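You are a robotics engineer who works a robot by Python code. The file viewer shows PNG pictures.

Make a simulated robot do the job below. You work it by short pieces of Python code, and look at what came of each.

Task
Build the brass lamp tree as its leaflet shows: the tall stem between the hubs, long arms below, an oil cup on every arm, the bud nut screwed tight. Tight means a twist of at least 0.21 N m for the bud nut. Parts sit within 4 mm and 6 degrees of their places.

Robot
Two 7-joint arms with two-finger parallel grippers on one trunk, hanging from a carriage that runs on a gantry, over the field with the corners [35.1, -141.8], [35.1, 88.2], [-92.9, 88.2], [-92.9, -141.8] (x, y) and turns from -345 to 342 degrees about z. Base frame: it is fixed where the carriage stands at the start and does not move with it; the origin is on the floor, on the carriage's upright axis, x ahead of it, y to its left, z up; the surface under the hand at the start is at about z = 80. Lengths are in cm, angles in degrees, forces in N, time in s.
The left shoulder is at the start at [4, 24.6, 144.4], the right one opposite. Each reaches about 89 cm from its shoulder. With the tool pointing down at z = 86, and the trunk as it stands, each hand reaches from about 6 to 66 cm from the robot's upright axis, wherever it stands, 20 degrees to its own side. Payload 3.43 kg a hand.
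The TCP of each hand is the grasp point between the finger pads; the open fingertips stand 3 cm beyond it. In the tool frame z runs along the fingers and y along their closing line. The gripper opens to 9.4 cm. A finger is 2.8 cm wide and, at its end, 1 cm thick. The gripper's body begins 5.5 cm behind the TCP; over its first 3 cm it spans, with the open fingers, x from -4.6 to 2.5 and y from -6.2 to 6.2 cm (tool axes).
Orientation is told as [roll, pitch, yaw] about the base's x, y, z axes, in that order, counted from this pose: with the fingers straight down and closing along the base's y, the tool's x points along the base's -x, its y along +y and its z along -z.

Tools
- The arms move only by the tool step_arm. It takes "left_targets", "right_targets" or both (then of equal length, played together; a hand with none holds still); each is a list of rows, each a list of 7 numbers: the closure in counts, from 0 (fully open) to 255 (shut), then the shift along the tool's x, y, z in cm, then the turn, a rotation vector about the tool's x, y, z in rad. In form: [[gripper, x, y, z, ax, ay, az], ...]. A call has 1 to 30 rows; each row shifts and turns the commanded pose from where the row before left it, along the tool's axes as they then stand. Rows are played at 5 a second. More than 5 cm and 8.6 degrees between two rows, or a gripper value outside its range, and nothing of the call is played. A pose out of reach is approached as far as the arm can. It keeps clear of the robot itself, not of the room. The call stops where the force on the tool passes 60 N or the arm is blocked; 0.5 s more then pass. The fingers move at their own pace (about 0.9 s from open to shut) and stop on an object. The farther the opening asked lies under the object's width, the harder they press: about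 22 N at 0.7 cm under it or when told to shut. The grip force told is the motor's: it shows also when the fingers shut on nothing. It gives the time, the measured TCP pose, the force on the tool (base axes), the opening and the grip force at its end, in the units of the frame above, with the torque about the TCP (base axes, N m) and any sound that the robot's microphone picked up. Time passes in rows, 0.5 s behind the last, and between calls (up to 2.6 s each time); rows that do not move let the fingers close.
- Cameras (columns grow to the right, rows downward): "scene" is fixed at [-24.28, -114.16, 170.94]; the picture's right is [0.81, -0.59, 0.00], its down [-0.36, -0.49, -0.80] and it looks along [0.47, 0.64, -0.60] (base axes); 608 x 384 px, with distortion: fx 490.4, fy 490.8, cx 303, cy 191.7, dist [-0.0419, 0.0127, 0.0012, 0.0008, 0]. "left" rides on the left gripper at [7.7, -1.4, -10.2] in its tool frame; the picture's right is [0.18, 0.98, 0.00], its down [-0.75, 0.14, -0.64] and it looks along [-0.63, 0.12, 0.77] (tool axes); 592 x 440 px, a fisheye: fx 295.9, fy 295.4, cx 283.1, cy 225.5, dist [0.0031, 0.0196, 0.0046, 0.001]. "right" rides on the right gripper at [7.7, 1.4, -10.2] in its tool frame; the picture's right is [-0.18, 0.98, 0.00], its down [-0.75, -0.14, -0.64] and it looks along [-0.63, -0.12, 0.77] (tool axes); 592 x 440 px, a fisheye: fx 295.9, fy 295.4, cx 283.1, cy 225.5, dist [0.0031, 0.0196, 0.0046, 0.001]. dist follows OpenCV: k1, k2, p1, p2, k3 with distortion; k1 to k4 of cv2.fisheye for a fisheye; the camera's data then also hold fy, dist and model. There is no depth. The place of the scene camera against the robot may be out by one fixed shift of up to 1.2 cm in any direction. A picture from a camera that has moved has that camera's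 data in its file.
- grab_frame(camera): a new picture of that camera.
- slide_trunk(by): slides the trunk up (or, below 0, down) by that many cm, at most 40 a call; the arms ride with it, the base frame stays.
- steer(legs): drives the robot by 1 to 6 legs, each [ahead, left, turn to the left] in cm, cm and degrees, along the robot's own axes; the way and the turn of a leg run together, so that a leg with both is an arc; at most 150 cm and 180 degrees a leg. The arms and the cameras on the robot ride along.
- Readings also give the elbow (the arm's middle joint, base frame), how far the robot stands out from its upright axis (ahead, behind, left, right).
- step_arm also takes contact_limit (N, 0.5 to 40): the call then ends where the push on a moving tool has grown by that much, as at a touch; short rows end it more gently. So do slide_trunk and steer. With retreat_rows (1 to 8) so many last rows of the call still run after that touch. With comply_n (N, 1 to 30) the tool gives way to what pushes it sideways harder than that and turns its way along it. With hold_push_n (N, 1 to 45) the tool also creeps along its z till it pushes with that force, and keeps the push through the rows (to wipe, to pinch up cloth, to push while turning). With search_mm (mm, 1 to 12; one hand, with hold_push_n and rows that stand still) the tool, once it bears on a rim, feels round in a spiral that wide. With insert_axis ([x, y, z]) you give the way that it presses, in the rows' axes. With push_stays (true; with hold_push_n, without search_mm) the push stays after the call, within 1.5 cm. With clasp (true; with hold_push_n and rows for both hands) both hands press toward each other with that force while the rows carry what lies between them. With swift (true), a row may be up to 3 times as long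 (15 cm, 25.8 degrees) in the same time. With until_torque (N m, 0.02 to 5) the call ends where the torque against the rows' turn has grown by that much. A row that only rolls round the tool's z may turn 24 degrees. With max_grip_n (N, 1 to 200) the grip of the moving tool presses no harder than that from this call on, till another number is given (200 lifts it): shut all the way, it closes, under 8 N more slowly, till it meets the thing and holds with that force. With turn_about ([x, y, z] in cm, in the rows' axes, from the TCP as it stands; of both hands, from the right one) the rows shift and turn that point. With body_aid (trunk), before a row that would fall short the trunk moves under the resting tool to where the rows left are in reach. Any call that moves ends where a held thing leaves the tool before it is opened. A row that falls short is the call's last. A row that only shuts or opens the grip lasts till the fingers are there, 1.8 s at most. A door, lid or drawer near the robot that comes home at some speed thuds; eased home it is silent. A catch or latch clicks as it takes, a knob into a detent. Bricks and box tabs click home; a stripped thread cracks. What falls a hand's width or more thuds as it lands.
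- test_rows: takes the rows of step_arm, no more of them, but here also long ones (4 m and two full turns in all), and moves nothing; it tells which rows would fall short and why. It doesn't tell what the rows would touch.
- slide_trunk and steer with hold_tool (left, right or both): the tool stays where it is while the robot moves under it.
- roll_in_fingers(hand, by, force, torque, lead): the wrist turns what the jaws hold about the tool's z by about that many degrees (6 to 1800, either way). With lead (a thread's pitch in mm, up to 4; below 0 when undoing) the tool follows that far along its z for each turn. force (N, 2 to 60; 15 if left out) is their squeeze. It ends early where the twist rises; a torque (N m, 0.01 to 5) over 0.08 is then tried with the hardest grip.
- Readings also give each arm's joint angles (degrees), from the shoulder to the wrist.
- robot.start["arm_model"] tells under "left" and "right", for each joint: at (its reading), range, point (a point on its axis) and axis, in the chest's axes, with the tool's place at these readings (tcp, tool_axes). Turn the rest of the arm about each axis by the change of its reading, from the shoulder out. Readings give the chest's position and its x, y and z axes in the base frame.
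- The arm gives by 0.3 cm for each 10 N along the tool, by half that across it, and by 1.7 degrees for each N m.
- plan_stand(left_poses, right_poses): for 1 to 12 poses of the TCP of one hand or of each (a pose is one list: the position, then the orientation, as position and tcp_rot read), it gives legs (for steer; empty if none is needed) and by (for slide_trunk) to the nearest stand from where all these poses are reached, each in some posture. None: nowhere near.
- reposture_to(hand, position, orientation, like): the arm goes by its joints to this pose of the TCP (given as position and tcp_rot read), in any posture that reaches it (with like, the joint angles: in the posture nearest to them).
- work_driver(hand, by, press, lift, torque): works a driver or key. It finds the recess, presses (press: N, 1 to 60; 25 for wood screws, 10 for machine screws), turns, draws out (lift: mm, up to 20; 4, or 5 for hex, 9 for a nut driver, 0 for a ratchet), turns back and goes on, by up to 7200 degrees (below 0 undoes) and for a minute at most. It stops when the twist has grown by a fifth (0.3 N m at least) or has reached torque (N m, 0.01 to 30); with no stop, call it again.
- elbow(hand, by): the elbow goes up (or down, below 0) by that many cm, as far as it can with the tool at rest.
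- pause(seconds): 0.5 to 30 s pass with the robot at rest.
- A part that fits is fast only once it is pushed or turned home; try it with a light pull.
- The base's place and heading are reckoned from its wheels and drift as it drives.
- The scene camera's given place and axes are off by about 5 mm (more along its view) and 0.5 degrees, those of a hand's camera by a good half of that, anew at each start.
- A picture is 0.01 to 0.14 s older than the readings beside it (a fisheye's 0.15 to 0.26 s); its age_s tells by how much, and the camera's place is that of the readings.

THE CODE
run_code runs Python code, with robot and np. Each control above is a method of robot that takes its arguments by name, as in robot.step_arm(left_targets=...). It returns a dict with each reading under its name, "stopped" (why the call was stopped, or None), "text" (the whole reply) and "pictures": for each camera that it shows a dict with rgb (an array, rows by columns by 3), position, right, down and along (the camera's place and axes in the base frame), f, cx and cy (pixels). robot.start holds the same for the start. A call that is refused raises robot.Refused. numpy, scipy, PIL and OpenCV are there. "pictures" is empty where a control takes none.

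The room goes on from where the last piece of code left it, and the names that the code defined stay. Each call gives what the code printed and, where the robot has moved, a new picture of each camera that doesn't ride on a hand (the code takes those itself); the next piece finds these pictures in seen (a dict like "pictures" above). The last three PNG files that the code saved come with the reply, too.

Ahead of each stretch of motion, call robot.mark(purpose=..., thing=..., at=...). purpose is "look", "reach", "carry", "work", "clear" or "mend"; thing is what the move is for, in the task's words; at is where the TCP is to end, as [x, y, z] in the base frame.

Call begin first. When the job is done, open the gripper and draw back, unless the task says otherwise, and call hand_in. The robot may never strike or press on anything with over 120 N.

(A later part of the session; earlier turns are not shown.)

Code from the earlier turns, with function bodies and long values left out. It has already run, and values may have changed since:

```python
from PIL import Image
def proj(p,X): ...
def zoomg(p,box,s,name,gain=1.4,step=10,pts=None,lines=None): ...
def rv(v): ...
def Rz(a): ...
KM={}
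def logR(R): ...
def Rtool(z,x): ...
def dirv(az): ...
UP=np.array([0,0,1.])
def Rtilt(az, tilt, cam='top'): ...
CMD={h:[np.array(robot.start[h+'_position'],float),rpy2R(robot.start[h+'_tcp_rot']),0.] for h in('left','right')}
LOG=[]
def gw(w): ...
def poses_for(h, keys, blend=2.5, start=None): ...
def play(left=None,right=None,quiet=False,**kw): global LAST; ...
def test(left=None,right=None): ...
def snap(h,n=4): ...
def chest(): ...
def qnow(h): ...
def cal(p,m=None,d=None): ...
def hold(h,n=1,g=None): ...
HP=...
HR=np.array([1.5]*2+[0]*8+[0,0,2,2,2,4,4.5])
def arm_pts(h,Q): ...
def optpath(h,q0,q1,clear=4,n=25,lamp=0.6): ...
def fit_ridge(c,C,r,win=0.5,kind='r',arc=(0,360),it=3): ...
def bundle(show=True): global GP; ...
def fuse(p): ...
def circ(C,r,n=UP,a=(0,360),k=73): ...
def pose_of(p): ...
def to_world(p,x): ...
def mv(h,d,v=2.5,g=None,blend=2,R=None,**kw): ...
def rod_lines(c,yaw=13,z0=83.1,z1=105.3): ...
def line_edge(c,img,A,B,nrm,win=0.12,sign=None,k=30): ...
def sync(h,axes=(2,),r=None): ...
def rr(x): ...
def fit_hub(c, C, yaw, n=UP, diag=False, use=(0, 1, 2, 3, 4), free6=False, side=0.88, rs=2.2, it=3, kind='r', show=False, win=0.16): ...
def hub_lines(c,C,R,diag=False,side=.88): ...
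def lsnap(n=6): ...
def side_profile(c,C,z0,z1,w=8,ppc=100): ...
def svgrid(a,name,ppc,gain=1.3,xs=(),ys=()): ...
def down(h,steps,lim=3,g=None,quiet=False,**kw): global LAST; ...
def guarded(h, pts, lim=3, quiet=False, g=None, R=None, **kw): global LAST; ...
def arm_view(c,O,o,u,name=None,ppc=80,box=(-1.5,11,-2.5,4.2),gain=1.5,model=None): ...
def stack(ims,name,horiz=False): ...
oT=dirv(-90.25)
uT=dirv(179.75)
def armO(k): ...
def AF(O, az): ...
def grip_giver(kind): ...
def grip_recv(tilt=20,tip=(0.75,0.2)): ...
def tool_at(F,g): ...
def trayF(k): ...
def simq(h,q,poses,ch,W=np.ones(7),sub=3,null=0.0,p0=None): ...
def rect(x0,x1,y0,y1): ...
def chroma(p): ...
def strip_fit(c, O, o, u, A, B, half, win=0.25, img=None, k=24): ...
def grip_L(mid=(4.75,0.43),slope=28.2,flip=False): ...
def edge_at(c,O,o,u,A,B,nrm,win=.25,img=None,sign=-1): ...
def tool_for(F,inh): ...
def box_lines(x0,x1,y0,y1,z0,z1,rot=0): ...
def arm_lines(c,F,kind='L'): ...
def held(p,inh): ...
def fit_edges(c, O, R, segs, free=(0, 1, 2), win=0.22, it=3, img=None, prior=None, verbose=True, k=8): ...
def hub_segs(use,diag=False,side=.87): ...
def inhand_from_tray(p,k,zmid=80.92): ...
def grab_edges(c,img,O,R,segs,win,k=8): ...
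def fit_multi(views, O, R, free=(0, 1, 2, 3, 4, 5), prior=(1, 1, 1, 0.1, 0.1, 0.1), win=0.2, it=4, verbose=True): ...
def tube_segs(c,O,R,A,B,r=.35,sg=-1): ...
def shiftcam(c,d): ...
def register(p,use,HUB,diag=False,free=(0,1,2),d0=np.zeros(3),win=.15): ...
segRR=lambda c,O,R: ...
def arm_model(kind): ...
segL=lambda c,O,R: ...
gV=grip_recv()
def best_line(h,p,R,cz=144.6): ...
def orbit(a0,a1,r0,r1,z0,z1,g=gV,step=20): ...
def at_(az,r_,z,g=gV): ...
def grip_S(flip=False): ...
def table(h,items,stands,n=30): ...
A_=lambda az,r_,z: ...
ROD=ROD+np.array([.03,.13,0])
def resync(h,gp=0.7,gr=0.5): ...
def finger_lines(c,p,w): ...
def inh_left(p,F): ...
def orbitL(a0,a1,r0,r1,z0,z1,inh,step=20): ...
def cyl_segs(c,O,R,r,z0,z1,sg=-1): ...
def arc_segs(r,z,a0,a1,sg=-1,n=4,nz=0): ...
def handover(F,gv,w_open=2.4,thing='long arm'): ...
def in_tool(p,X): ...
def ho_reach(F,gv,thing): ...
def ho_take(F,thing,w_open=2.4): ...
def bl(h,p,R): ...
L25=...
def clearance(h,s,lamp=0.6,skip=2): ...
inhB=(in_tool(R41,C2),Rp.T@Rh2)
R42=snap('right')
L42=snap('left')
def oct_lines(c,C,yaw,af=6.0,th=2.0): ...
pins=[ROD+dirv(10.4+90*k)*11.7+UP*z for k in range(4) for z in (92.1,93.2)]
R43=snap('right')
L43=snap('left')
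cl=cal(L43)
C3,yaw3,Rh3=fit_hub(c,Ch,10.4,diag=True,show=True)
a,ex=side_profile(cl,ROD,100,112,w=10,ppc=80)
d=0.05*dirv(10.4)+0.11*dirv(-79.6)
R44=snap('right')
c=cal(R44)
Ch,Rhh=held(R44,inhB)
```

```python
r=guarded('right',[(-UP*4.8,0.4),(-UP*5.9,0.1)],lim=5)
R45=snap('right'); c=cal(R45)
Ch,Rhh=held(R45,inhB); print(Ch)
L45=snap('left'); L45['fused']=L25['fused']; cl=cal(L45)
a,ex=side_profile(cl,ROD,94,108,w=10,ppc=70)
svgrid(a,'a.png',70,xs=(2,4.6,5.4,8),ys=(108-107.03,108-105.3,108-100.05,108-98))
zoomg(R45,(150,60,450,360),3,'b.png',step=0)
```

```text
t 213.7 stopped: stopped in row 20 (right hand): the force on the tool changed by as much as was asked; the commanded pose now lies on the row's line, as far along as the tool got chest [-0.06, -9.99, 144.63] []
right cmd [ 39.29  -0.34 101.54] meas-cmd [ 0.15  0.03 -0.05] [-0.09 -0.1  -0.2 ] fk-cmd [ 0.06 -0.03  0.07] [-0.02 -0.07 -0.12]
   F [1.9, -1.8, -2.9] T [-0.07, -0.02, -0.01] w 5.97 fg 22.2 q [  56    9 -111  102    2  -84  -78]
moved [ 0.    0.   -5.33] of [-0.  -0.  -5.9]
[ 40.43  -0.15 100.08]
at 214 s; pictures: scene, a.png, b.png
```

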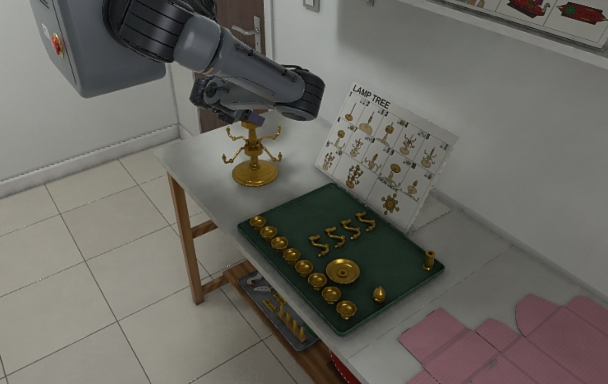

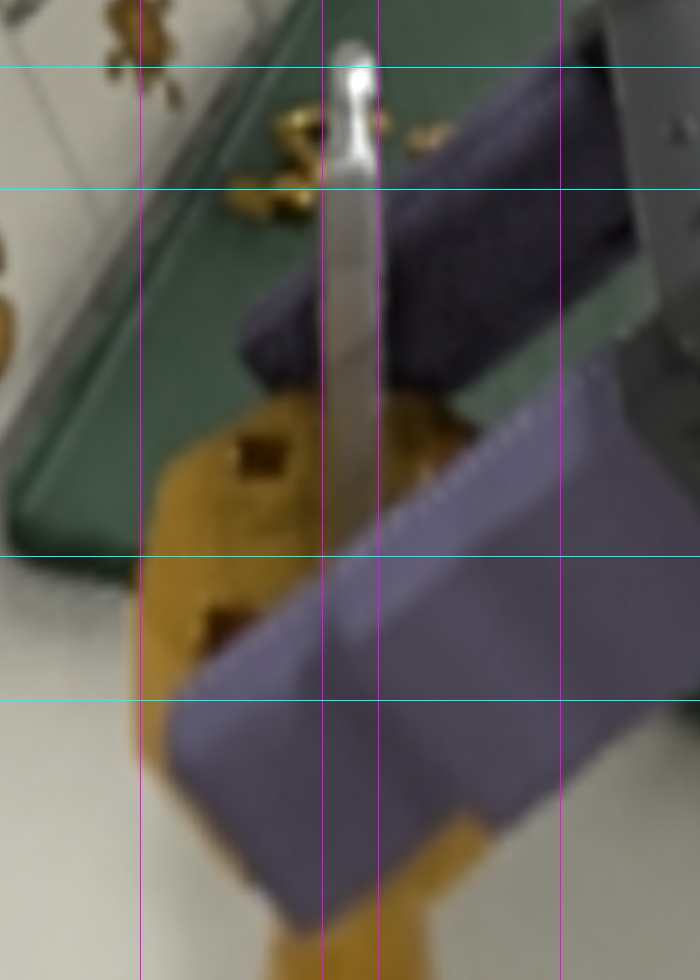

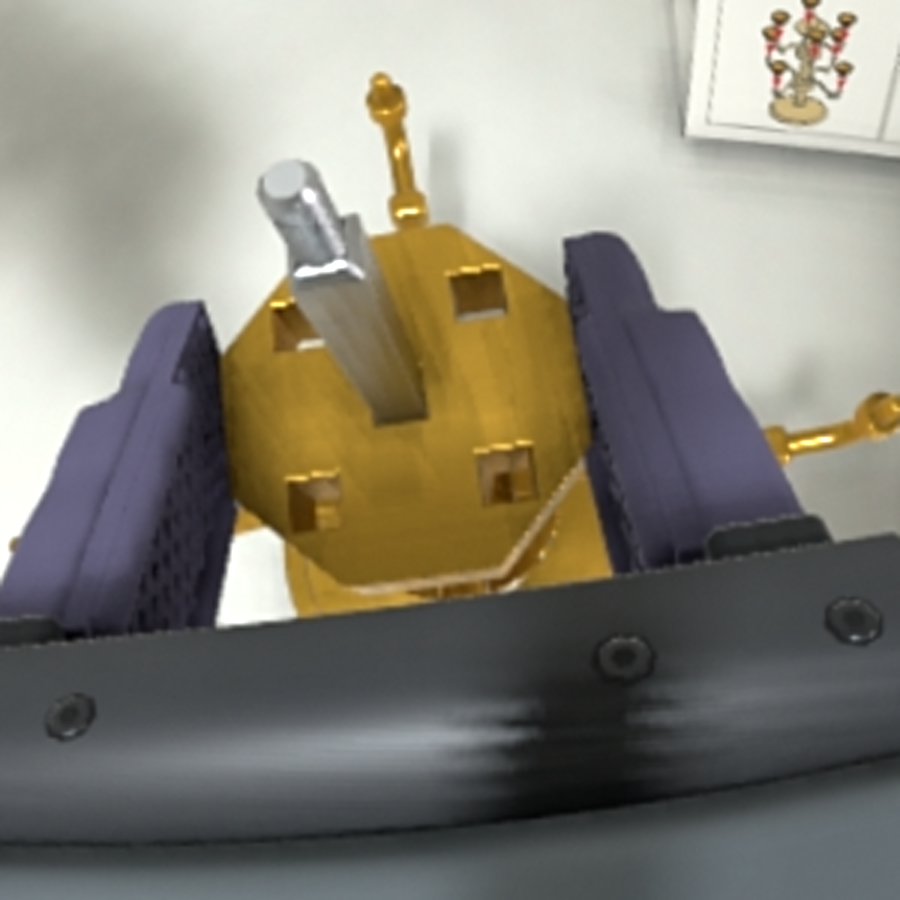

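```python
names=[k for k,v in globals().items() if isinstance(v,dict) and 'rgb' in v and 'hand' in v]
cands=[]
for k in names:
    p=globals()[k]
    try:
        c=cal(p)
    except Exception as e: continue
    for s_ in ['S1','S2','S3','S4']:
        X=armO(s_)+oT*3; uv=proj(c,X); d=np.linalg.norm(X-c['position'])
        if 20<uv[0]<570 and 20<uv[1]<260 and d<30: cands.append((round(d,1),k,s_,uv.round()))
print(sorted(cands,key=lambda x:x[0])[:20])
print(oT,uT,gV)
```

```text
[(np.float64(20.1), 'R2p', 'S4', array([131., 208.])), (np.float64(20.1), 'c', 'S4', array([131., 208.])), (np.float64(20.1), 'R8', 'S2', array([108., 249.])), (np.float64(20.2), 'G1', 'S4', array([132., 209.])), (np.float64(21.6), 'R8', 'S3', array([110., 168.])), (np.float64(24.3), 'R8', 'S4', array([117., 101.])), (np.float64(26.1), 'Ra', 'S4', array([ 94., 228.])), (np.float64(26.1), 'Rb', 'S4', array([ 94., 228.])), (np.float64(26.6), 'R30', 'S2', array([117., 250.])), (np.float64(27.1), 'R23', 'S3', array([244., 258.])), (np.float64(27.2), 'R23', 'S2', array([185., 244.])), (np.float64(27.5), 'R31', 'S1', array([ 49., 257.])), (np.float64(28.3), 'R37', 'S4', array([113., 201.])), (np.float64(28.4), 'R23', 'S1', array([128., 230.])), (np.float64(28.9), 'R30', 'S1', array([ 64., 235.]))]
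[-0. -1.  0.] [-1.  0.  0.] (array([1.78, 3.02, 0.  ]), array([[ 0.94,  0.  , -0.34],
       [-0.34,  0.  , -0.94],
       [ 0.  ,  1.  ,  0.  ]]))
at 214 s; pictures: none, as the robot has not moved
```

```python
ims=[]
for k,s_ in [('R2p','S4'),('R8','S3'),('R23','S2')]:
    c=cal(globals()[k]); O=armO(s_); O[2]=80.92
    if k!='R23': O[1]-=0.18
    ims.append(arm_view(c,O,oT,uT,ppc=70,box=(-1.5,7.5,-2.5,3.7),model=[l[:,:2] for l in arm_model('S')],gain=1.8))
W=Image.new('RGB',(ims[0].width*2,ims[0].height*2))
for i,im in enumerate(ims): W.paste(im,((i%2)*im.width,(i//2)*im.height))
W.save('a.png')
c=cal(R45)
zoomg(R45,(0,0,592,440),2,'b.png',step=0)
```

```text
at 214 s; pictures: a.png, b.png
```

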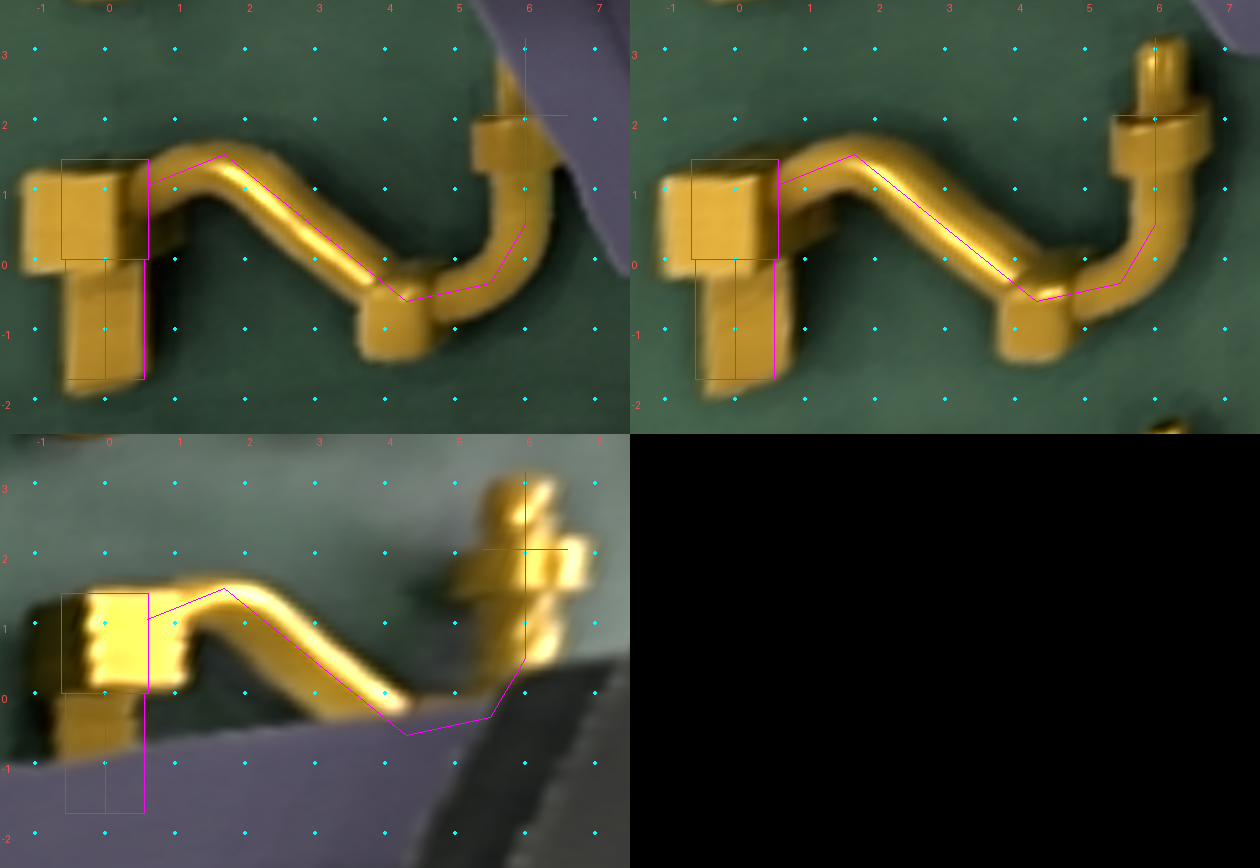

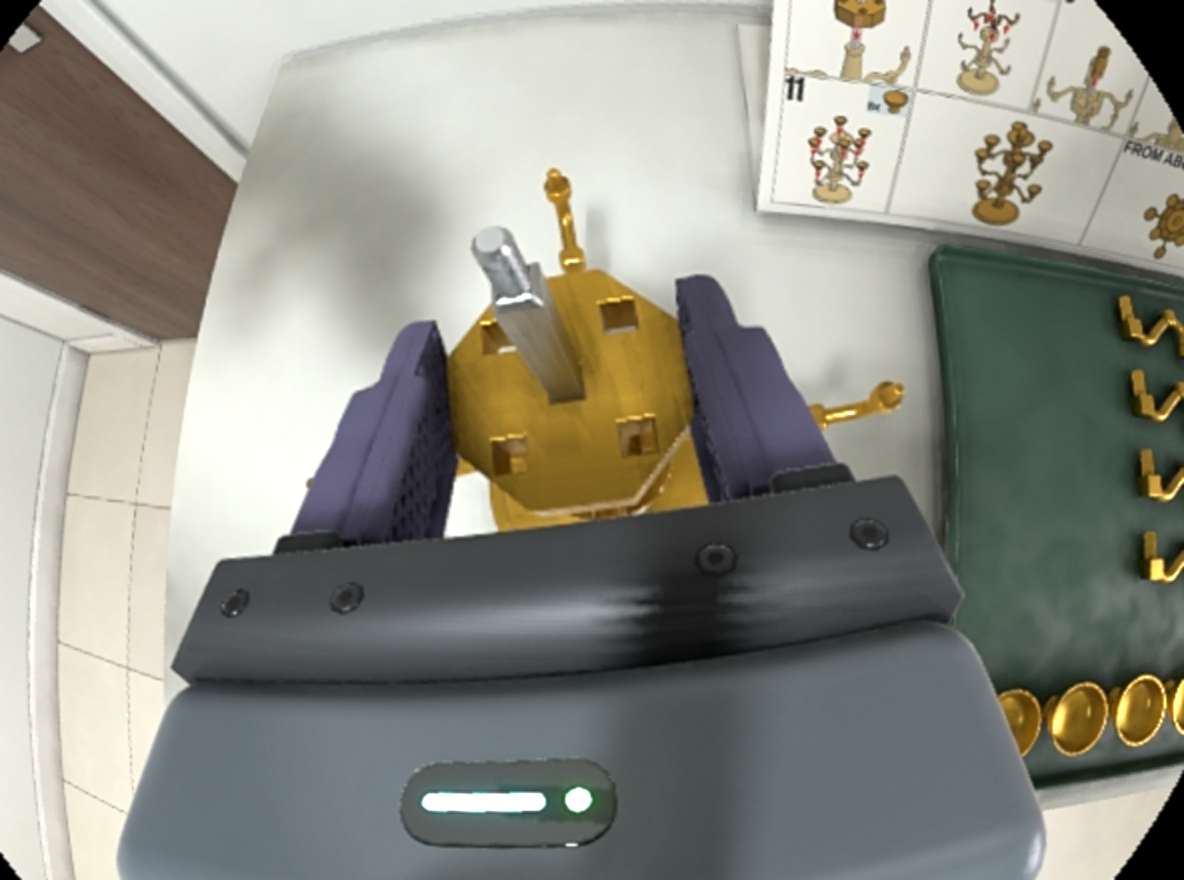

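```python
print(KM['right']['rg'].T, KM['left']['rg'].T, qnow('right'), qnow('left'))
def trayFS(k,dy=-0.2):
    O=armO(k)+np.array([0,dy,0]); O[2]=80.91; return O,np.c_[oT,uT,np.cross(oT,uT)]
for flip in (False,True):
    g=grip_S(flip)
    for k in ['S1','S4']:
        p,R=tool_at(trayFS(k),g); print(flip,k,p,bl('right',p,R))
    for az in (120,135,150,165,180):
        p,R=tool_at(A_(az,9,106),g); print(flip,'ho',az,p.round(1),bl('right',p,R))
gv=grip_recv(0,(.5,.2))
for az,r_,z in [(120,9,106),(135,9,106),(150,9,106),(165,9,106),(180,9,106),(55.4,2.2,100),(-34.6,2.2,100),(145.4,2.2,100),(235.4,2.2,100)]:
    p,R=tool_at(A_(az,r_,z),gv); print('left',az,p.round(1),bl('left',p,R))
```

```text
[[ -66.  -23. -147.    2.  -84. -115. -172.]
 [ 170.  147.  147.  144.   84.  115.  172.]] [[ -66.  -23. -147.    2.  -84. -115. -172.]
 [ 170.  147.  147.  144.   84.  115.  172.]] [  55.7    9.1 -110.7  102.1    2.1  -83.9  -77.9] [ 85.7  66.1 -98.4 126.8 -62.   -1.9  68.7]
False S1 [ 34.17 -43.36  83.59] [  55   53 -108   91  -42  -21  122] m39 | [-10   6  17  90 -46 -79  30] m29
False S4 [ 50.87 -43.38  83.59] [ 20  13   1  54 -41 -71  34] m36 | [  59   31 -103   51  -51   -3  112] m33
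False ho 120 [ 30.7  11.6 107.9] [-19  -8 -61  91  27  11 162] m10 | [  20   -5 -107   83   75  -17 -166] m6
False ho 135 [ 28.    8.7 107.9] [-32  -7 -41 103 -10   4 154] m16 | [  34    5 -122   96   73  -22 -157] m11
False ho 150 [ 26.2   5.2 107.9] [  38   18 -121  106   56  -11 -152] m20 | [-37 -13 -20 108 -47  -7 154] m10
False ho 165 [ 25.3   1.3 107.9] [  43   30 -118  112   37    3 -146] m26 | [-29 -14  -7 107 -73 -12 166] m6
False ho 180 [ 25.5  -2.7 107.9] [  45   39 -110  111   16   19 -143] m29 | [  -3   28  -42  110  -43   14 -168] m4
True S1 [ 34.17 -43.36  83.59] [  50   54 -101   90  -45  -23  -60] m39 | [  -9    8   15   89  -52  -77 -142] m30
True S4 [ 50.87 -43.38  83.59] [  60   31 -106   51  -50   -1  -66] m34 | [  25   20  -11   49  -54  -62 -127] m30
True ho 120 [ 30.7  11.6 107.9] [  7  -3 -92  86  62  -5   5] m20 | [-37 -23 -38  92  -5  14 -40] m0
True ho 135 [ 28.    8.7 107.9] [ 11  12 -94 100  49  -6   9] m35 | [-38 -15 -32 102 -22   2 -34] m8
True ho 150 [ 26.2   5.2 107.9] [  29   22 -110  108   46   -7   23] m36 | [-24   8 -42 110 -18   0 -11] m31
True ho 165 [ 25.3   1.3 107.9] [-20  12 -31 111 -42   1  -2] m33 | [  37   33 -110  112   30    4   31] m32
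True ho 180 [ 25.5  -2.7 107.9] [ -1  30 -45 110 -40  15  13] m34 | [  45   39 -110  111   16   19   38] m33
left 120 [ 35.8   8.2 109.2] [  99   39 -119  125  -67   -7  113] m17
left 135 [ 33.8   6.7 109.2] [ 101   36 -122  128  -65   -8  133] m16
left 150 [ 32.3   4.7 109.2] [ 102   31 -123  130  -63   -9  154] m14
left 165 [ 31.3   2.4 109.2] [  94   30 -114  130  -71  -11  172] m0
left 180 [ 31.   -0.  109.2] [ 117    9 -139  130  -40   -3 -162] m8
left 55.4 [ 42.    2.2 103.2] [  91   25 -120  104  -61   -6   43] m23 | [   3   -5  -13  109  -12 -113 -100] m2
left -34.6 [ 42.7  -1.5 103.2] [  94   17 -123  101  -58   -2  -43] m24 | [   7   -3  -22  105   -1 -112  169] m3
left 145.4 [ 38.3   1.5 103.2] [  94   23 -125  111  -58   -8  141] m22 | [  -1    1  -22  115    2 -113  -15] m2
left 235.4 [ 39.   -2.2 103.2] [  92   17 -121  107  -60   -6 -127] m24 | [   3    0  -27  111    4 -113   79] m2
at 214 s; pictures: none, as the robot has not moved
```

```python
import re
rows=[]
for k in names:
    if re.fullmatch(r'[RL]\d+[a-z]?',k):
        p=globals()[k]; t,R=pose_of(p); c=cal(p); d=c['position']-ROD
        if np.hypot(d[0],d[1])<35:
            rows.append((k[0],int(re.search(r'\d+',k).group()),k,t.round(1),'cam az %.0f r %.1f z %.1f'%(np.degrees(np.arctan2(d[1],d[0])),np.hypot(d[0],d[1]),c['position'][2]),'z',R[:,2].round(2),'x',R[:,0].round(2)))
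for r_ in sorted(rows,key=lambda x:x[:2]): print(*r_[2:])
print(HP,HR)
```

```text
L0 [ 53.   -5.4 112.7] cam az -56 r 8.1 z 122.7 z [-0. -0. -1.] x [-1.  0.  0.]
L1 [ 38.1  13.1 113.5] cam az 105 r 24.2 z 120.1 z [ 0.08 -0.33 -0.94] x [-0.22  0.91 -0.34]
L2 [ 38.1  13.1 113.5] cam az 105 r 24.2 z 120.1 z [ 0.08 -0.33 -0.94] x [-0.22  0.91 -0.34]
L3 [ 38.1  13.1 113.5] cam az 105 r 24.2 z 120.1 z [ 0.08 -0.33 -0.94] x [-0.22  0.91 -0.34]
L4 [ 38.1  13.1 113.5] cam az 105 r 24.2 z 120.1 z [ 0.08 -0.33 -0.94] x [-0.22  0.91 -0.34]
L5 [ 38.1  13.1 113.5] cam az 105 r 24.2 z 120.1 z [ 0.08 -0.33 -0.94] x [-0.22  0.91 -0.34]
L6 [ 38.1  13.1 113.5] cam az 105 r 24.2 z 120.1 z [ 0.08 -0.33 -0.94] x [-0.22  0.91 -0.34]
L7 [ 38.1  13.1 113.5] cam az 105 r 24.2 z 120.1 z [ 0.08 -0.33 -0.94] x [-0.22  0.91 -0.34]
L8 [ 38.1  13.1 113.5] cam az 105 r 24.2 z 120.1 z [ 0.08 -0.33 -0.94] x [-0.22  0.91 -0.34]
L9 [ 38.1  13.1 113.5] cam az 105 r 24.2 z 120.1 z [ 0.08 -0.33 -0.94] x [-0.22  0.91 -0.34]
L10 [ 38.1  13.1 113.5] cam az 105 r 24.2 z 120.1 z [ 0.08 -0.33 -0.94] x [-0.22  0.91 -0.34]
L11 [ 38.1  13.1 113.5] cam az 105 r 24.2 z 120.1 z [ 0.08 -0.33 -0.94] x [-0.22  0.91 -0.34]
L12 [ 38.1  13.1 113.5] cam az 105 r 24.2 z 120.1 z [ 0.08 -0.33 -0.94] x [-0.22  0.91 -0.34]
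L13 [ 38.1  13.4 113.5] cam az 105 r 24.4 z 120.1 z [ 0.08 -0.33 -0.94] x [-0.22  0.91 -0.34]
L14 [ 32.9   7.4 110. ] cam az 139 r 21.5 z 116.6 z [ 0.24 -0.24 -0.94] x [-0.67  0.66 -0.34]
L15 [ 34.4   6.  104.7] cam az 140 r 19.5 z 111.3 z [ 0.24 -0.24 -0.94] x [-0.67  0.66 -0.34]
L16 [ 34.3   5.9 104.8] cam az 140 r 19.4 z 111.5 z [ 0.24 -0.24 -0.94] x [-0.67  0.66 -0.34]
L17 [44.4  0.7 95.6] cam az 16 r 14.9 z 102.2 z [-0.33 -0.06 -0.94] x [ 0.92  0.17 -0.34]
L18 [44.2  0.6 93.1] cam az 16 r 14.6 z 99.7 z [-0.33 -0.06 -0.94] x [ 0.92  0.18 -0.34]
L19 [ 33.2   7.3 109.2] cam az 139 r 21.3 z 115.8 z [ 0.24 -0.24 -0.94] x [-0.66  0.66 -0.34]
L20 [ 33.2   7.4 109.2] cam az 139 r 21.3 z 115.8 z [ 0.24 -0.24 -0.94] x [-0.66  0.67 -0.34]
L21 [ 34.5   6.1 104.6] cam az 139 r 19.5 z 111.2 z [ 0.24 -0.24 -0.94] x [-0.66  0.67 -0.34]
L22 [41.2 -3.9 95.6] cam az -75 r 14.9 z 102.2 z [-0.06  0.34 -0.94] x [ 0.17 -0.92 -0.34]
L23 [41.2 -3.8 94.8] cam az -74 r 14.8 z 101.4 z [-0.06  0.34 -0.94] x [ 0.17 -0.92 -0.34]
L24 [41.2 -4.  93. ] cam az -74 r 15.0 z 99.6 z [-0.06  0.34 -0.94] x [ 0.17 -0.92 -0.34]
L25 [ 38.2  12.2 113. ] cam az 104 r 23.3 z 119.5 z [ 0.07 -0.34 -0.94] x [-0.17  0.92 -0.35]
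L26 [ 38.2  12.2 113. ] cam az 104 r 23.3 z 119.5 z [ 0.07 -0.34 -0.94] x [-0.17  0.92 -0.35]
L27 [ 38.2  12.2 113. ] cam az 104 r 23.3 z 119.5 z [ 0.07 -0.34 -0.94] x [-0.17  0.92 -0.35]
L28 [ 38.2  12.2 113. ] cam az 104 r 23.3 z 119.5 z [ 0.07 -0.34 -0.94] x [-0.17  0.92 -0.35]
L42 [ 38.2  12.2 113. ] cam az 104 r 23.3 z 119.5 z [ 0.07 -0.34 -0.94] x [-0.17  0.92 -0.35]
L43 [ 38.2  12.2 113. ] cam az 104 r 23.3 z 119.5 z [ 0.07 -0.34 -0.94] x [-0.17  0.92 -0.35]
L45 [ 38.2  12.2 113. ] cam az 104 r 23.3 z 119.5 z [ 0.07 -0.34 -0.94] x [-0.17  0.92 -0.35]
R3 [ 41.3  -5.1 112.5] cam az -104 r 7.5 z 124.8 z [ 0.74  0.18 -0.64] x [0.63 0.15 0.77]
R4 [ 39.9  -0.3 111.3] cam az -144 r 4.1 z 123.6 z [ 0.75  0.18 -0.64] x [0.63 0.15 0.77]
R5 [ 39.9  -0.3 108.3] cam az -144 r 4.1 z 120.6 z [ 0.74  0.18 -0.64] x [0.63 0.15 0.76]
R6 [ 39.8  -0.3 101.3] cam az -144 r 4.1 z 113.6 z [ 0.74  0.18 -0.64] x [0.63 0.15 0.77]
R7 [39.8 -0.3 86.9] cam az -144 r 4.1 z 99.2 z [ 0.75  0.18 -0.64] x [0.63 0.15 0.77]
R9 [ 40.1  -3.3 111.7] cam az -121 r 6.2 z 124.0 z [ 0.75  0.14 -0.65] x [0.63 0.12 0.76]
R10 [ 39.7  -0.4 110.7] cam az -146 r 4.2 z 123.0 z [ 0.75  0.14 -0.64] x [0.63 0.12 0.76]
R11 [ 39.7  -0.4 109.4] cam az -146 r 4.2 z 121.7 z [ 0.75  0.14 -0.64] x [0.63 0.12 0.76]
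R12 [ 39.7  -0.3 106.5] cam az -147 r 4.2 z 118.8 z [ 0.75  0.14 -0.64] x [0.63 0.12 0.76]
R13 [39.7 -0.3 91.4] cam az -147 r 4.2 z 103.7 z [ 0.75  0.14 -0.65] x [0.63 0.12 0.76]
R14 [ 35.7 -27.9  88.3] cam az -108 r 21.6 z 98.6 z [-0. -0. -1.] x [-0.43  0.9  -0.  ]
R15 [ 35.7 -28.   83.4] cam az -109 r 21.8 z 93.7 z [-0. -0. -1.] x [-0.47  0.88 -0.  ]
R16 [ 35.7 -27.9  83.5] cam az -109 r 21.8 z 93.7 z [-0. -0. -1.] x [-0.47  0.88  0.  ]
R17 [36.8  6.3 92.9] cam az -168 r 12.8 z 95.0 z [0.98 0.18 0.  ] x [ 0.16 -0.87  0.46]
R18 [36.7  6.4 90.5] cam az -168 r 12.9 z 92.6 z [0.98 0.18 0.01] x [ 0.16 -0.87  0.46]
R19 [ 41.2 -27.8  86.6] cam az -94 r 20.6 z 96.9 z [ 0. -0. -1.] x [-0.47  0.88 -0.  ]
R20 [ 41.2 -27.8  83.6] cam az -94 r 20.6 z 93.8 z [ 0. -0. -1.] x [-0.47  0.88 -0.  ]
R21 [34.1 -3.9 93.2] cam az -78 r 12.9 z 95.4 z [-0.18  0.98 -0.  ] x [0.87 0.16 0.47]
R22 [34.1 -3.9 90.5] cam az -79 r 12.9 z 92.8 z [-0.18  0.98 -0.  ] x [0.87 0.16 0.48]
R23 [ 46.9 -27.7  89.1] cam az -78 r 20.9 z 99.4 z [-0.  0. -1.] x [-0.47  0.88  0.01]
R24 [ 46.8 -27.7  83.7] cam az -78 r 20.8 z 93.9 z [-0.01  0.   -1.  ] x [-0.46  0.89  0.  ]
R25 [ 30.4   6.1 102.3] cam az -153 r 13.7 z 104.5 z [0.71 0.71 0.  ] x [ 0.62 -0.62  0.47]
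R26 [ 30.4   6.1 102.4] cam az -153 r 13.8 z 104.5 z [0.71 0.71 0.  ] x [ 0.62 -0.63  0.47]
R27 [ 30.4   6.1 102.4] cam az -153 r 13.8 z 104.5 z [0.71 0.71 0.  ] x [ 0.62 -0.62  0.47]
R28 [ 38.  -16.9  96. ] cam az -93 r 23.1 z 107.0 z [ 0.    0.91 -0.42] x [0.   0.42 0.91]
R29 [ 38.  -16.9  96. ] cam az -93 r 23.1 z 107.0 z [ 0.    0.91 -0.42] x [0.   0.42 0.91]
R30 [ 52.4 -27.8  86.5] cam az -65 r 22.7 z 96.7 z [ 0.  0. -1.] x [-0.47  0.88 -0.  ]
R31 [ 52.5 -27.9  83.7] cam az -64 r 22.8 z 93.9 z [-0.  0. -1.] x [-0.46  0.89  0.  ]
R32 [ 30.4   6.3 102.1] cam az -154 r 13.6 z 104.2 z [0.71 0.71 0.01] x [ 0.62 -0.63  0.47]
R33 [ 30.4   6.3 102. ] cam az -153 r 13.6 z 104.2 z [0.71 0.71 0.01] x [ 0.62 -0.62  0.47]
R34 [ 27.  -14.   98.4] cam az -133 r 25.2 z 109.8 z [ 0.72  0.5  -0.47] x [0.39 0.27 0.88]
R35 [ 27.  -14.   98.4] cam az -133 r 25.2 z 109.8 z [ 0.72  0.5  -0.47] x [0.39 0.27 0.88]
R36 [ 27.  -14.   98.5] cam az -133 r 25.2 z 109.9 z [ 0.72  0.5  -0.47] x [0.39 0.27 0.88]
R38 [ 39.7  -0.2 114.4] cam az -148 r 4.3 z 126.7 z [ 0.76  0.14 -0.64] x [0.63 0.11 0.77]
R39 [39.8 -0.2 96.8] cam az -147 r 4.1 z 109.1 z [ 0.75  0.14 -0.64] x [0.63 0.12 0.77]
R42 [ 39.6  -0.2 111.1] cam az -148 r 4.2 z 123.4 z [ 0.75  0.14 -0.65] x [0.64 0.11 0.76]
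R43 [ 39.3  -0.3 109.5] cam az -149 r 4.5 z 121.8 z [ 0.75  0.13 -0.65] x [0.64 0.11 0.76]
R44 [ 39.4  -0.4 106.9] cam az -147 r 4.6 z 119.2 z [ 0.75  0.15 -0.65] x [0.64 0.11 0.76]
R45 [ 39.4  -0.4 101.6] cam az -148 r 4.5 z 113.8 z [ 0.75  0.14 -0.64] x [0.63 0.11 0.77]
[[  0.   -5.    3. ]
 [  0.    5.    3. ]
 [ -2.5  -6.2  -5.5]
 [ -2.5  -6.2 -10. ]
 [ -2.5   6.2  -5.5]
 [ -2.5   6.2 -10. ]
 [  2.5  -6.2  -5.5]
 [  2.5  -6.2 -10. ]
 [  2.5   6.2  -5.5]
 [  2.5   6.2 -10. ]
 [ -4.6   0.   -5.5]
 [ -4.6   0.  -10. ]
 [  9.    0.   -9.3]
 [ 10.    0.  -11.5]
 [  7.    0.  -13. ]
 [  0.    0.  -13. ]
 [  0.    0.  -19. ]] [1.5 1.5 0.  0.  0.  0.  0.  0.  0.  0.  0.  0.  2.  2.  2.  4.  4.5]
at 214 s; pictures: none, as the robot has not moved
```

```python
def margs(h,Q): 
    rg=KM[h]['rg']; return np.minimum(Q[:,:7]-rg[:,0],rg[:,1]-Q[:,:7]).min()
ZU=100.05
for flip in (False,True):
    g=grip_S(flip)
    for az in (145.4,235.4,325.4,55.4):
        p,R=tool_at(A_(az,2.2,ZU+1),g); print(flip,az,p.round(1),bl('right',p,R))
g=grip_S(False)
p0,R0_,_=CMD['right']
for k,az in [('S1',145.4),('S4',145.4),('S1',235.4),('S4',235.4)]:
  for sg in (1,-1):
    pp,Rp=tool_at(trayFS(k),g)
    Rm=Rtilt(10+sg*85,20,'top')
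    keys=[(p0-dirv(10.4)*5.5+UP*3,None,None),(np.array([36,-22,104]),Rm,None),(pp+UP*4,Rp,None),(pp,Rp,None)]
    s=poses_for('right',keys); Q=simq('right',qnow('right'),s,chest())
    pe,Re=tool_at(A_(az,2.2,ZU+3),g); pf,_=tool_at(A_(az,2.2,ZU),g)
    s2=poses_for('right',[(pp+UP*5,Rp,None),(pe+UP*3-Re[:,2]*8,Re,None),(pe,Re,None),(pf,Re,None)],start=(pp,Rp,0)); Q2=simq('right',Q[-1,:7],s2,chest())
    print(k,az,sg,len(s),Q[-1].round(),round(margs('right',Q)),Q[:,7].max().round(1),'|',len(s2),Q2[-1].round(),round(margs('right',Q2)),Q2[:,7].max().round(1))
```

```text
False 145.4 [ 32.2   2.4 103. ] [  39   19 -121   95   57   -7 -142] m26 | [-27 -11 -16  97 -43   0 156] m12
False 235.4 [ 38.1  -8.3 103. ] [  64    6 -126   47    1   96 -134] m19 | [  64  -10 -143   26  -54  115  168] m0
False 325.4 [ 48.8  -2.5 103. ] 
False 55.4 [ 43.    8.3 103. ] 
True 145.4 [ 32.2   2.4 103. ] [ 20  24 -94  98  36   3  25] m46 | [-22   1 -30  99 -27   6 -13] m24
True 235.4 [ 38.1  -8.3 103. ] [  65    6 -126   47   -3   96   42] m19
True 325.4 [ 48.8  -2.5 103. ] 
True 55.4 [ 43.    8.3 103. ] 
S1 145.4 1 27 [  75.   22. -146.   98.  -52.  -31. -171.   11.] 1 11.2 | 25 [  34.   20. -115.   93.   53.   -3. -143.    0.] 1 11.0
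S1 145.4 -1 30 [ -9.  -6.  14.  93.  24. -81. -39.   0.] 0 14.2 | 25 [ -12.  -22.  -26.  118.   84. -115.   44.   19.] 0 18.8
S4 145.4 1 27 [  89.   34. -145.  103.  -22.  -29. -171.   21.] 1 21.4 | 25 [  34.   20. -114.   93.   52.   -3. -144.    0.] 1 19.1
S4 145.4 -1 30 [ 19.  -1.  13.  59.  23. -76. -33.   0.] 0 14.9 | 25 [ -12.  -23.  -26.  117.   83. -115.   44.   19.] 0 18.9
S1 235.4 1 27 [  75.   22. -146.   98.  -52.  -31. -171.   11.] 1 11.2 | 19 [  65.    1. -129.   40.  -25.  100. -160.    0.] 1 11.0
S1 235.4 -1 30 [ -9.  -6.  14.  93.  24. -81. -39.   0.] 0 14.2 | 19 [  45.  -22.   52.   12.   -9. -114.   54.    8.] 1 23.4
S4 235.4 1 27 [  89.   34. -145.  103.  -22.  -29. -171.   21.] 1 21.4 | 19 [  54.    3. -119.   33.   39.  105.  -97.    0.] 0 19.5
S4 235.4 -1 30 [ 19.  -1.  13.  59.  23. -76. -33.   0.] 0 14.9 | 19 [  35.  -23.   26.   33.   55. -115.   -3.   14.] 0 16.6
at 214 s; pictures: none, as the robot has not moved
```

```python
gS=(np.array([6.0,2.15,-2.68]),Rtool([0,0,1],[0,-1,0]))
gv0=grip_recv(0,(.5,.2))
ZS=105.5
resync('right'); resync('left')
p0,R0_,_=CMD['right']
pp,Rp=tool_at(trayFS('S1'),gS)
pl,Rl=tool_at(A_(145.4,2.2,ZS),gv0)
st=(p0,R0_,gw(8))
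keysR=[(p0-dirv(10.4)*5.5+UP*3,None,None,2.5),(np.array([33.5,-20,102]),Rtilt(5,28,'top'),gw(5)),(pp+UP*7+np.array([0,3,0]),Rp,gw(2.4)),(pp+UP*3.5,Rp,None,2.5)]
sR=poses_for('right',keysR,start=st)
sL=poses_for('left',[(None,None,None,-8),(pl+UP*4.0,Rl,gw(3.2),2.0,6.0)])
print(len(sR),len(sL),pp,pl)
t_=test(left=sL,right=sR); clearance('right',sR); clearance('left',sL)
```

```text
17 19 [ 33.92 -43.36  83.59] [ 38.29   1.52 108.7 ]
test n=19: every row is in reach
right min clearance 6.0 row 0 point 12 [ 37.6  -0.7 114.7] end q [ -11.   -3.   21.   99.  -29.  -87. -172.    0.]
left min clearance 10.0 row 18 point 21 [ 39.    1.6 139.5] end q [ 89.  31. -98. 118. -83.  -5. 142.   0.]
at 214 s; pictures: scene
```

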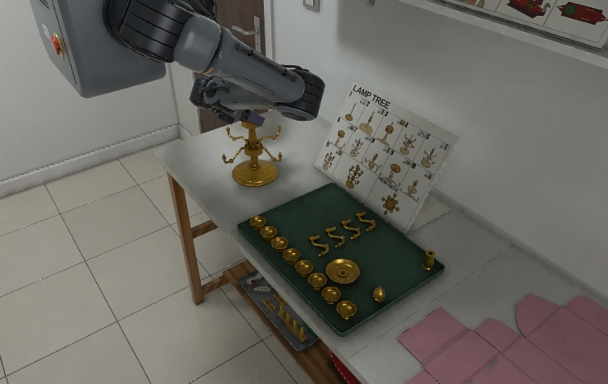

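```python
for r_,cm in LOG[-60:]:
    pass
seenq=[]
for r_,cm in LOG:
    if cm['right'][0][2]<90 and cm['right'][0][1]<-20: 
        seenq.append((round(r_['time']),cm['right'][0].round(),np.round(r_['right_joint angles']).astype(int)))
for x in seenq[::3]: print(*x)
def toStation(pp,Rp,az=145.4,g=255):
    pe,Re=tool_at(A_(az,2.2,ZS),gS)
    Rm=rv(logR(Re@Rp.T)*0.45)@Rp
    return [(pp+UP*4,Rp,g,2.5),(np.array([32,-24,103]),Rm,g),(pe-Re[:,2]*7+UP*1.5,Re,g),(pe,Re,g,2.0)]
for az,tl,x,z in [(5,28,33.5,102),(10,50,33.5,102),(30,45,33.5,102),(-20,45,33.5,102),(20,10,36,104),(40,0,36,104),(0,0,36,104),(-20,0,36,104),(10,30,42,108),(10,10,44,108)]:
    keysR=[(p0-dirv(10.4)*5.5+UP*3,None,None,2.5),(np.array([x,-20,z]),Rtilt(az,tl,'top'),gw(5)),(pp+UP*7+np.array([0,3,0]),Rp,gw(2.4)),(pp+UP*3.5,Rp,None,2.5),(pp,Rp,None)]
    s=poses_for('right',keysR,start=st); Q=simq('right',qnow('right'),s,chest())
    s2=poses_for('right',toStation(pp,Rp),start=(pp,Rp,0)); Q2=simq('right',Q[-1,:7],s2,chest())
    print(az,tl,x,z,len(s),Q[-1].round(),round(margs('right',Q)),'|',len(s2),Q2[-1].round(),round(margs('right',Q2)),Q2[:,7].max().round(1))
```

```text
7 [ 51. -50.  84.] [ 28  55 -83  61  17  -4 -95]
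39 [ 42. -52.  84.] [  38   60 -118   67   36  -12  -82]
68 [ 36. -28.  83.] [  69   39 -130   91  -36  -17 -159]
89 [ 41. -28.  84.] [  59   40 -109   79  -47  -16 -171]
135 [ 52. -28.  87.] [  73   14 -129   58  -45    6 -155]
169 [ 48. -56.  89.] [ 32  66 -92  83  20 -17 -95]
194 [ 44. -61.  87.] [ 21  28 -43  53  33 -87 -84]
5 28 33.5 102 18 [ -12.    1.   18.   93.  -27.  -81. -171.    0.] 1 | 26 [ -19.  -21.  -27.  126.   79. -115. -172.   23.] 0 22.6
10 50 33.5 102 19 [  75.   43. -142.   93.  -28.  -14.  -42.    0.] 0 | 26 [  31.   25. -105.  106.   44.   -6.   28.    0.] 5 0.0
30 45 33.5 102 19 [  67.   48. -128.   92.  -35.  -17.  -49.    0.] 4 | 26 [ 25.  26. -97. 106.  38.  -4.  24.   0.] 19 0.0
-20 45 33.5 102 19 [ -11.    1.   18.   93.  -27.  -81. -170.    0.] 1 | 26 [ -19.  -21.  -27.  126.   79. -115. -172.   23.] 0 22.6
20 10 36 104 19 [ -12.    1.   18.   93.  -26.  -81. -171.    0.] 0 | 26 [ -19.  -21.  -27.  126.   79. -115. -172.   23.] 0 22.6
40 0 36 104 21 [ -11.    3.   18.   92.  -38.  -80. -159.    0.] 0 | 26 [ -18.  -23.  -26.  125.   80. -115. -167.   21.] 0 20.9
0 0 36 104 20 [ -12.    1.   18.   93.  -26.  -81. -171.    0.] 0 | 26 [ -19.  -21.  -27.  126.   79. -115. -172.   23.] 0 22.6
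-20 0 36 104 21 [ -11.    1.   18.   93.  -27.  -81. -170.    0.] 0 | 26 [ -19.  -21.  -27.  126.   79. -115. -172.   23.] 0 22.6
10 30 42 108 20 [ -12.    1.   18.   93.  -26.  -81. -171.    0.] 0 | 26 [ -19.  -21.  -27.  126.   79. -115. -172.   23.] 0 22.6
10 10 44 108 20 [ -12.    1.   18.   93.  -26.  -81. -171.    0.] 0 | 26 [ -19.  -21.  -27.  126.   79. -115. -172.   23.] 0 22.6
at 214 s; pictures: none, as the robot has not moved
```

```python
res=[]
for az in (20,35,50):
  for tl in (40,50,60):
    for x,y,z in [(33.5,-20,102),(33,-28,98),(38,-24,104),(30,-22,100)]:
        keysR=[(p0-dirv(10.4)*5.5+UP*3,None,None,2.5),(np.array([x,y,z]),Rtilt(az,tl,'top'),gw(5)),(pp+UP*6+np.array([0,1.5,0]),Rp,gw(2.4)),(pp+UP*3.5,Rp,None,2.5),(pp,Rp,None)]
        s=poses_for('right',keysR,start=st); Q=simq('right',qnow('right'),s,chest(),sub=2)
        res.append((round(margs('right',Q)),len(s),az,tl,(x,y,z),Q[-1].round()))
for r_ in sorted(res,key=lambda a:-a[0]+a[1]*.5)[:10]: print(r_)
```

```text
(14, 18, 20, 40, (33.5, -20, 102), array([  60.,   51., -117.,   91.,  -39.,  -19.,  -54.,    0.]))
(14, 19, 20, 40, (38, -24, 104), array([  56.,   53., -111.,   91.,  -41.,  -21.,  -57.,    0.]))
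(12, 20, 35, 40, (38, -24, 104), array([  71.,   46., -135.,   92.,  -31.,  -15.,  -46.,    0.]))
(11, 21, 50, 40, (30, -22, 100), array([  68.,   48., -130.,   92.,  -34.,  -16.,  -48.,    0.]))
(9, 21, 35, 50, (38, -24, 104), array([  69.,   47., -131.,   92.,  -33.,  -16.,  -48.,    0.]))
(9, 22, 50, 40, (33, -28, 98), array([  69.,   47., -132.,   92.,  -33.,  -16.,  -48.,    0.]))
(4, 19, 20, 50, (30, -22, 100), array([ 27.,  53., -67.,  89., -54., -32., -72.,   0.]))
(5, 21, 50, 50, (30, -22, 100), array([  70.,   46., -134.,   92.,  -32.,  -15.,  -46.,    0.]))
(5, 22, 35, 60, (38, -24, 104), array([  71.,   46., -135.,   92.,  -31.,  -15.,  -46.,    0.]))
(3, 20, 20, 40, (33, -28, 98), array([ 29.,  54., -72.,  89., -53., -31., -71.,   0.]))
at 214 s; pictures: none, as the robot has not moved
```

```python
keysR=[(p0-dirv(10.4)*5.5+UP*3,None,None,2.5),(np.array([36,-22,103]),Rtilt(25,43,'top'),gw(5)),(pp+UP*6+np.array([0,1.5,0]),Rp,gw(2.4)),(pp+UP*3.5,Rp,None,2.5)]
sR=poses_for('right',keysR,start=st)
sL=poses_for('left',[(None,None,None,-7),(pl+UP*4.0,Rl,gw(3.2),2.0,6.0)])
t_=test(left=sL,right=sR); c1=clearance('right',sR); c2=clearance('left',sL)
assert 'every row' in t_['text'] and min(c1,c2)>.5
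robot.mark(purpose='clear',thing='eight-sided hub',at=[float(v) for v in p0-dirv(10.4)*5.5+UP*3])
r=play(right=hold('right',1,gw(8)))
assert r['right_grip_width']>7.5
robot.mark(purpose='reach',thing='short arm',at=[float(v) for v in pp])
r=play(left=sL,right=sR)
R50=snap('right'); L50=snap('left')
F=trayFS('S1')
arm_view(cal(R50),F[0],oT,uT,'a.png',ppc=100,box=(-1.5,8,-2.5,4),model=[l[:,:2] for l in arm_model('S')],gain=1.5)
zoomg(R50,(0,0,592,440),2,'b.png',step=0)
zoomg(L50,(0,0,592,440),2,'c.png',step=0)
```

```text
test n=18: every row is in reach
right min clearance 6.0 row 0 point 12 [ 37.6  -0.7 114.7] end q [  80.   46. -143.   99.  -31.  -15.  -41.    0.]
left min clearance 10.0 row 17 point 21 [ 39.    1.6 139.5] end q [ 89.  31. -98. 118. -83.  -5. 142.   0.]
t 214.7 stopped: None chest [-0.07, -9.98, 144.64] []
right cmd [ 39.36  -0.34 101.54] meas-cmd [-0.09  0.2  -0.  ] [-0.06 -0.06 -0.12] fk-cmd [-0.12  0.06  0.04] [-0.01 -0.01  0.1 ]
   F [-0.9, -0.4, -0.7] T [-0.01, 0.01, 0.01] w 7.96 fg 0.1 q [  56    9 -111  102    2  -84  -78]
t 219.4 stopped: None chest [-0.04, -9.87, 144.78] []
left cmd [ 38.29   1.52 112.7 ] meas-cmd [-0.04  0.11 -0.02] [-0.03 -0.22 -0.2 ] fk-cmd [-0.18  0.14  0.04] [-0.   -0.15 -0.23]
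   F [0.9, 0.3, 0.1] T [0.04, 0.0, 0.01] w 3.15 fg 0.0 q [  99   29 -111  120  -71   -1  144]
right cmd [ 33.92 -43.36  87.09] meas-cmd [-0.08  0.19 -0.05] [ 0.1   0.3  -0.05] fk-cmd [-0.15  0.21  0.07] [ 0.03  0.3  -0.02]
   F [-0.2, -0.3, -0.1] T [-0.02, 0.0, -0.01] w 2.42 fg 0.0 q [  68   54 -122   98  -41  -19  -50]
at 219 s; pictures: scene, a.png, b.png, c.png
```

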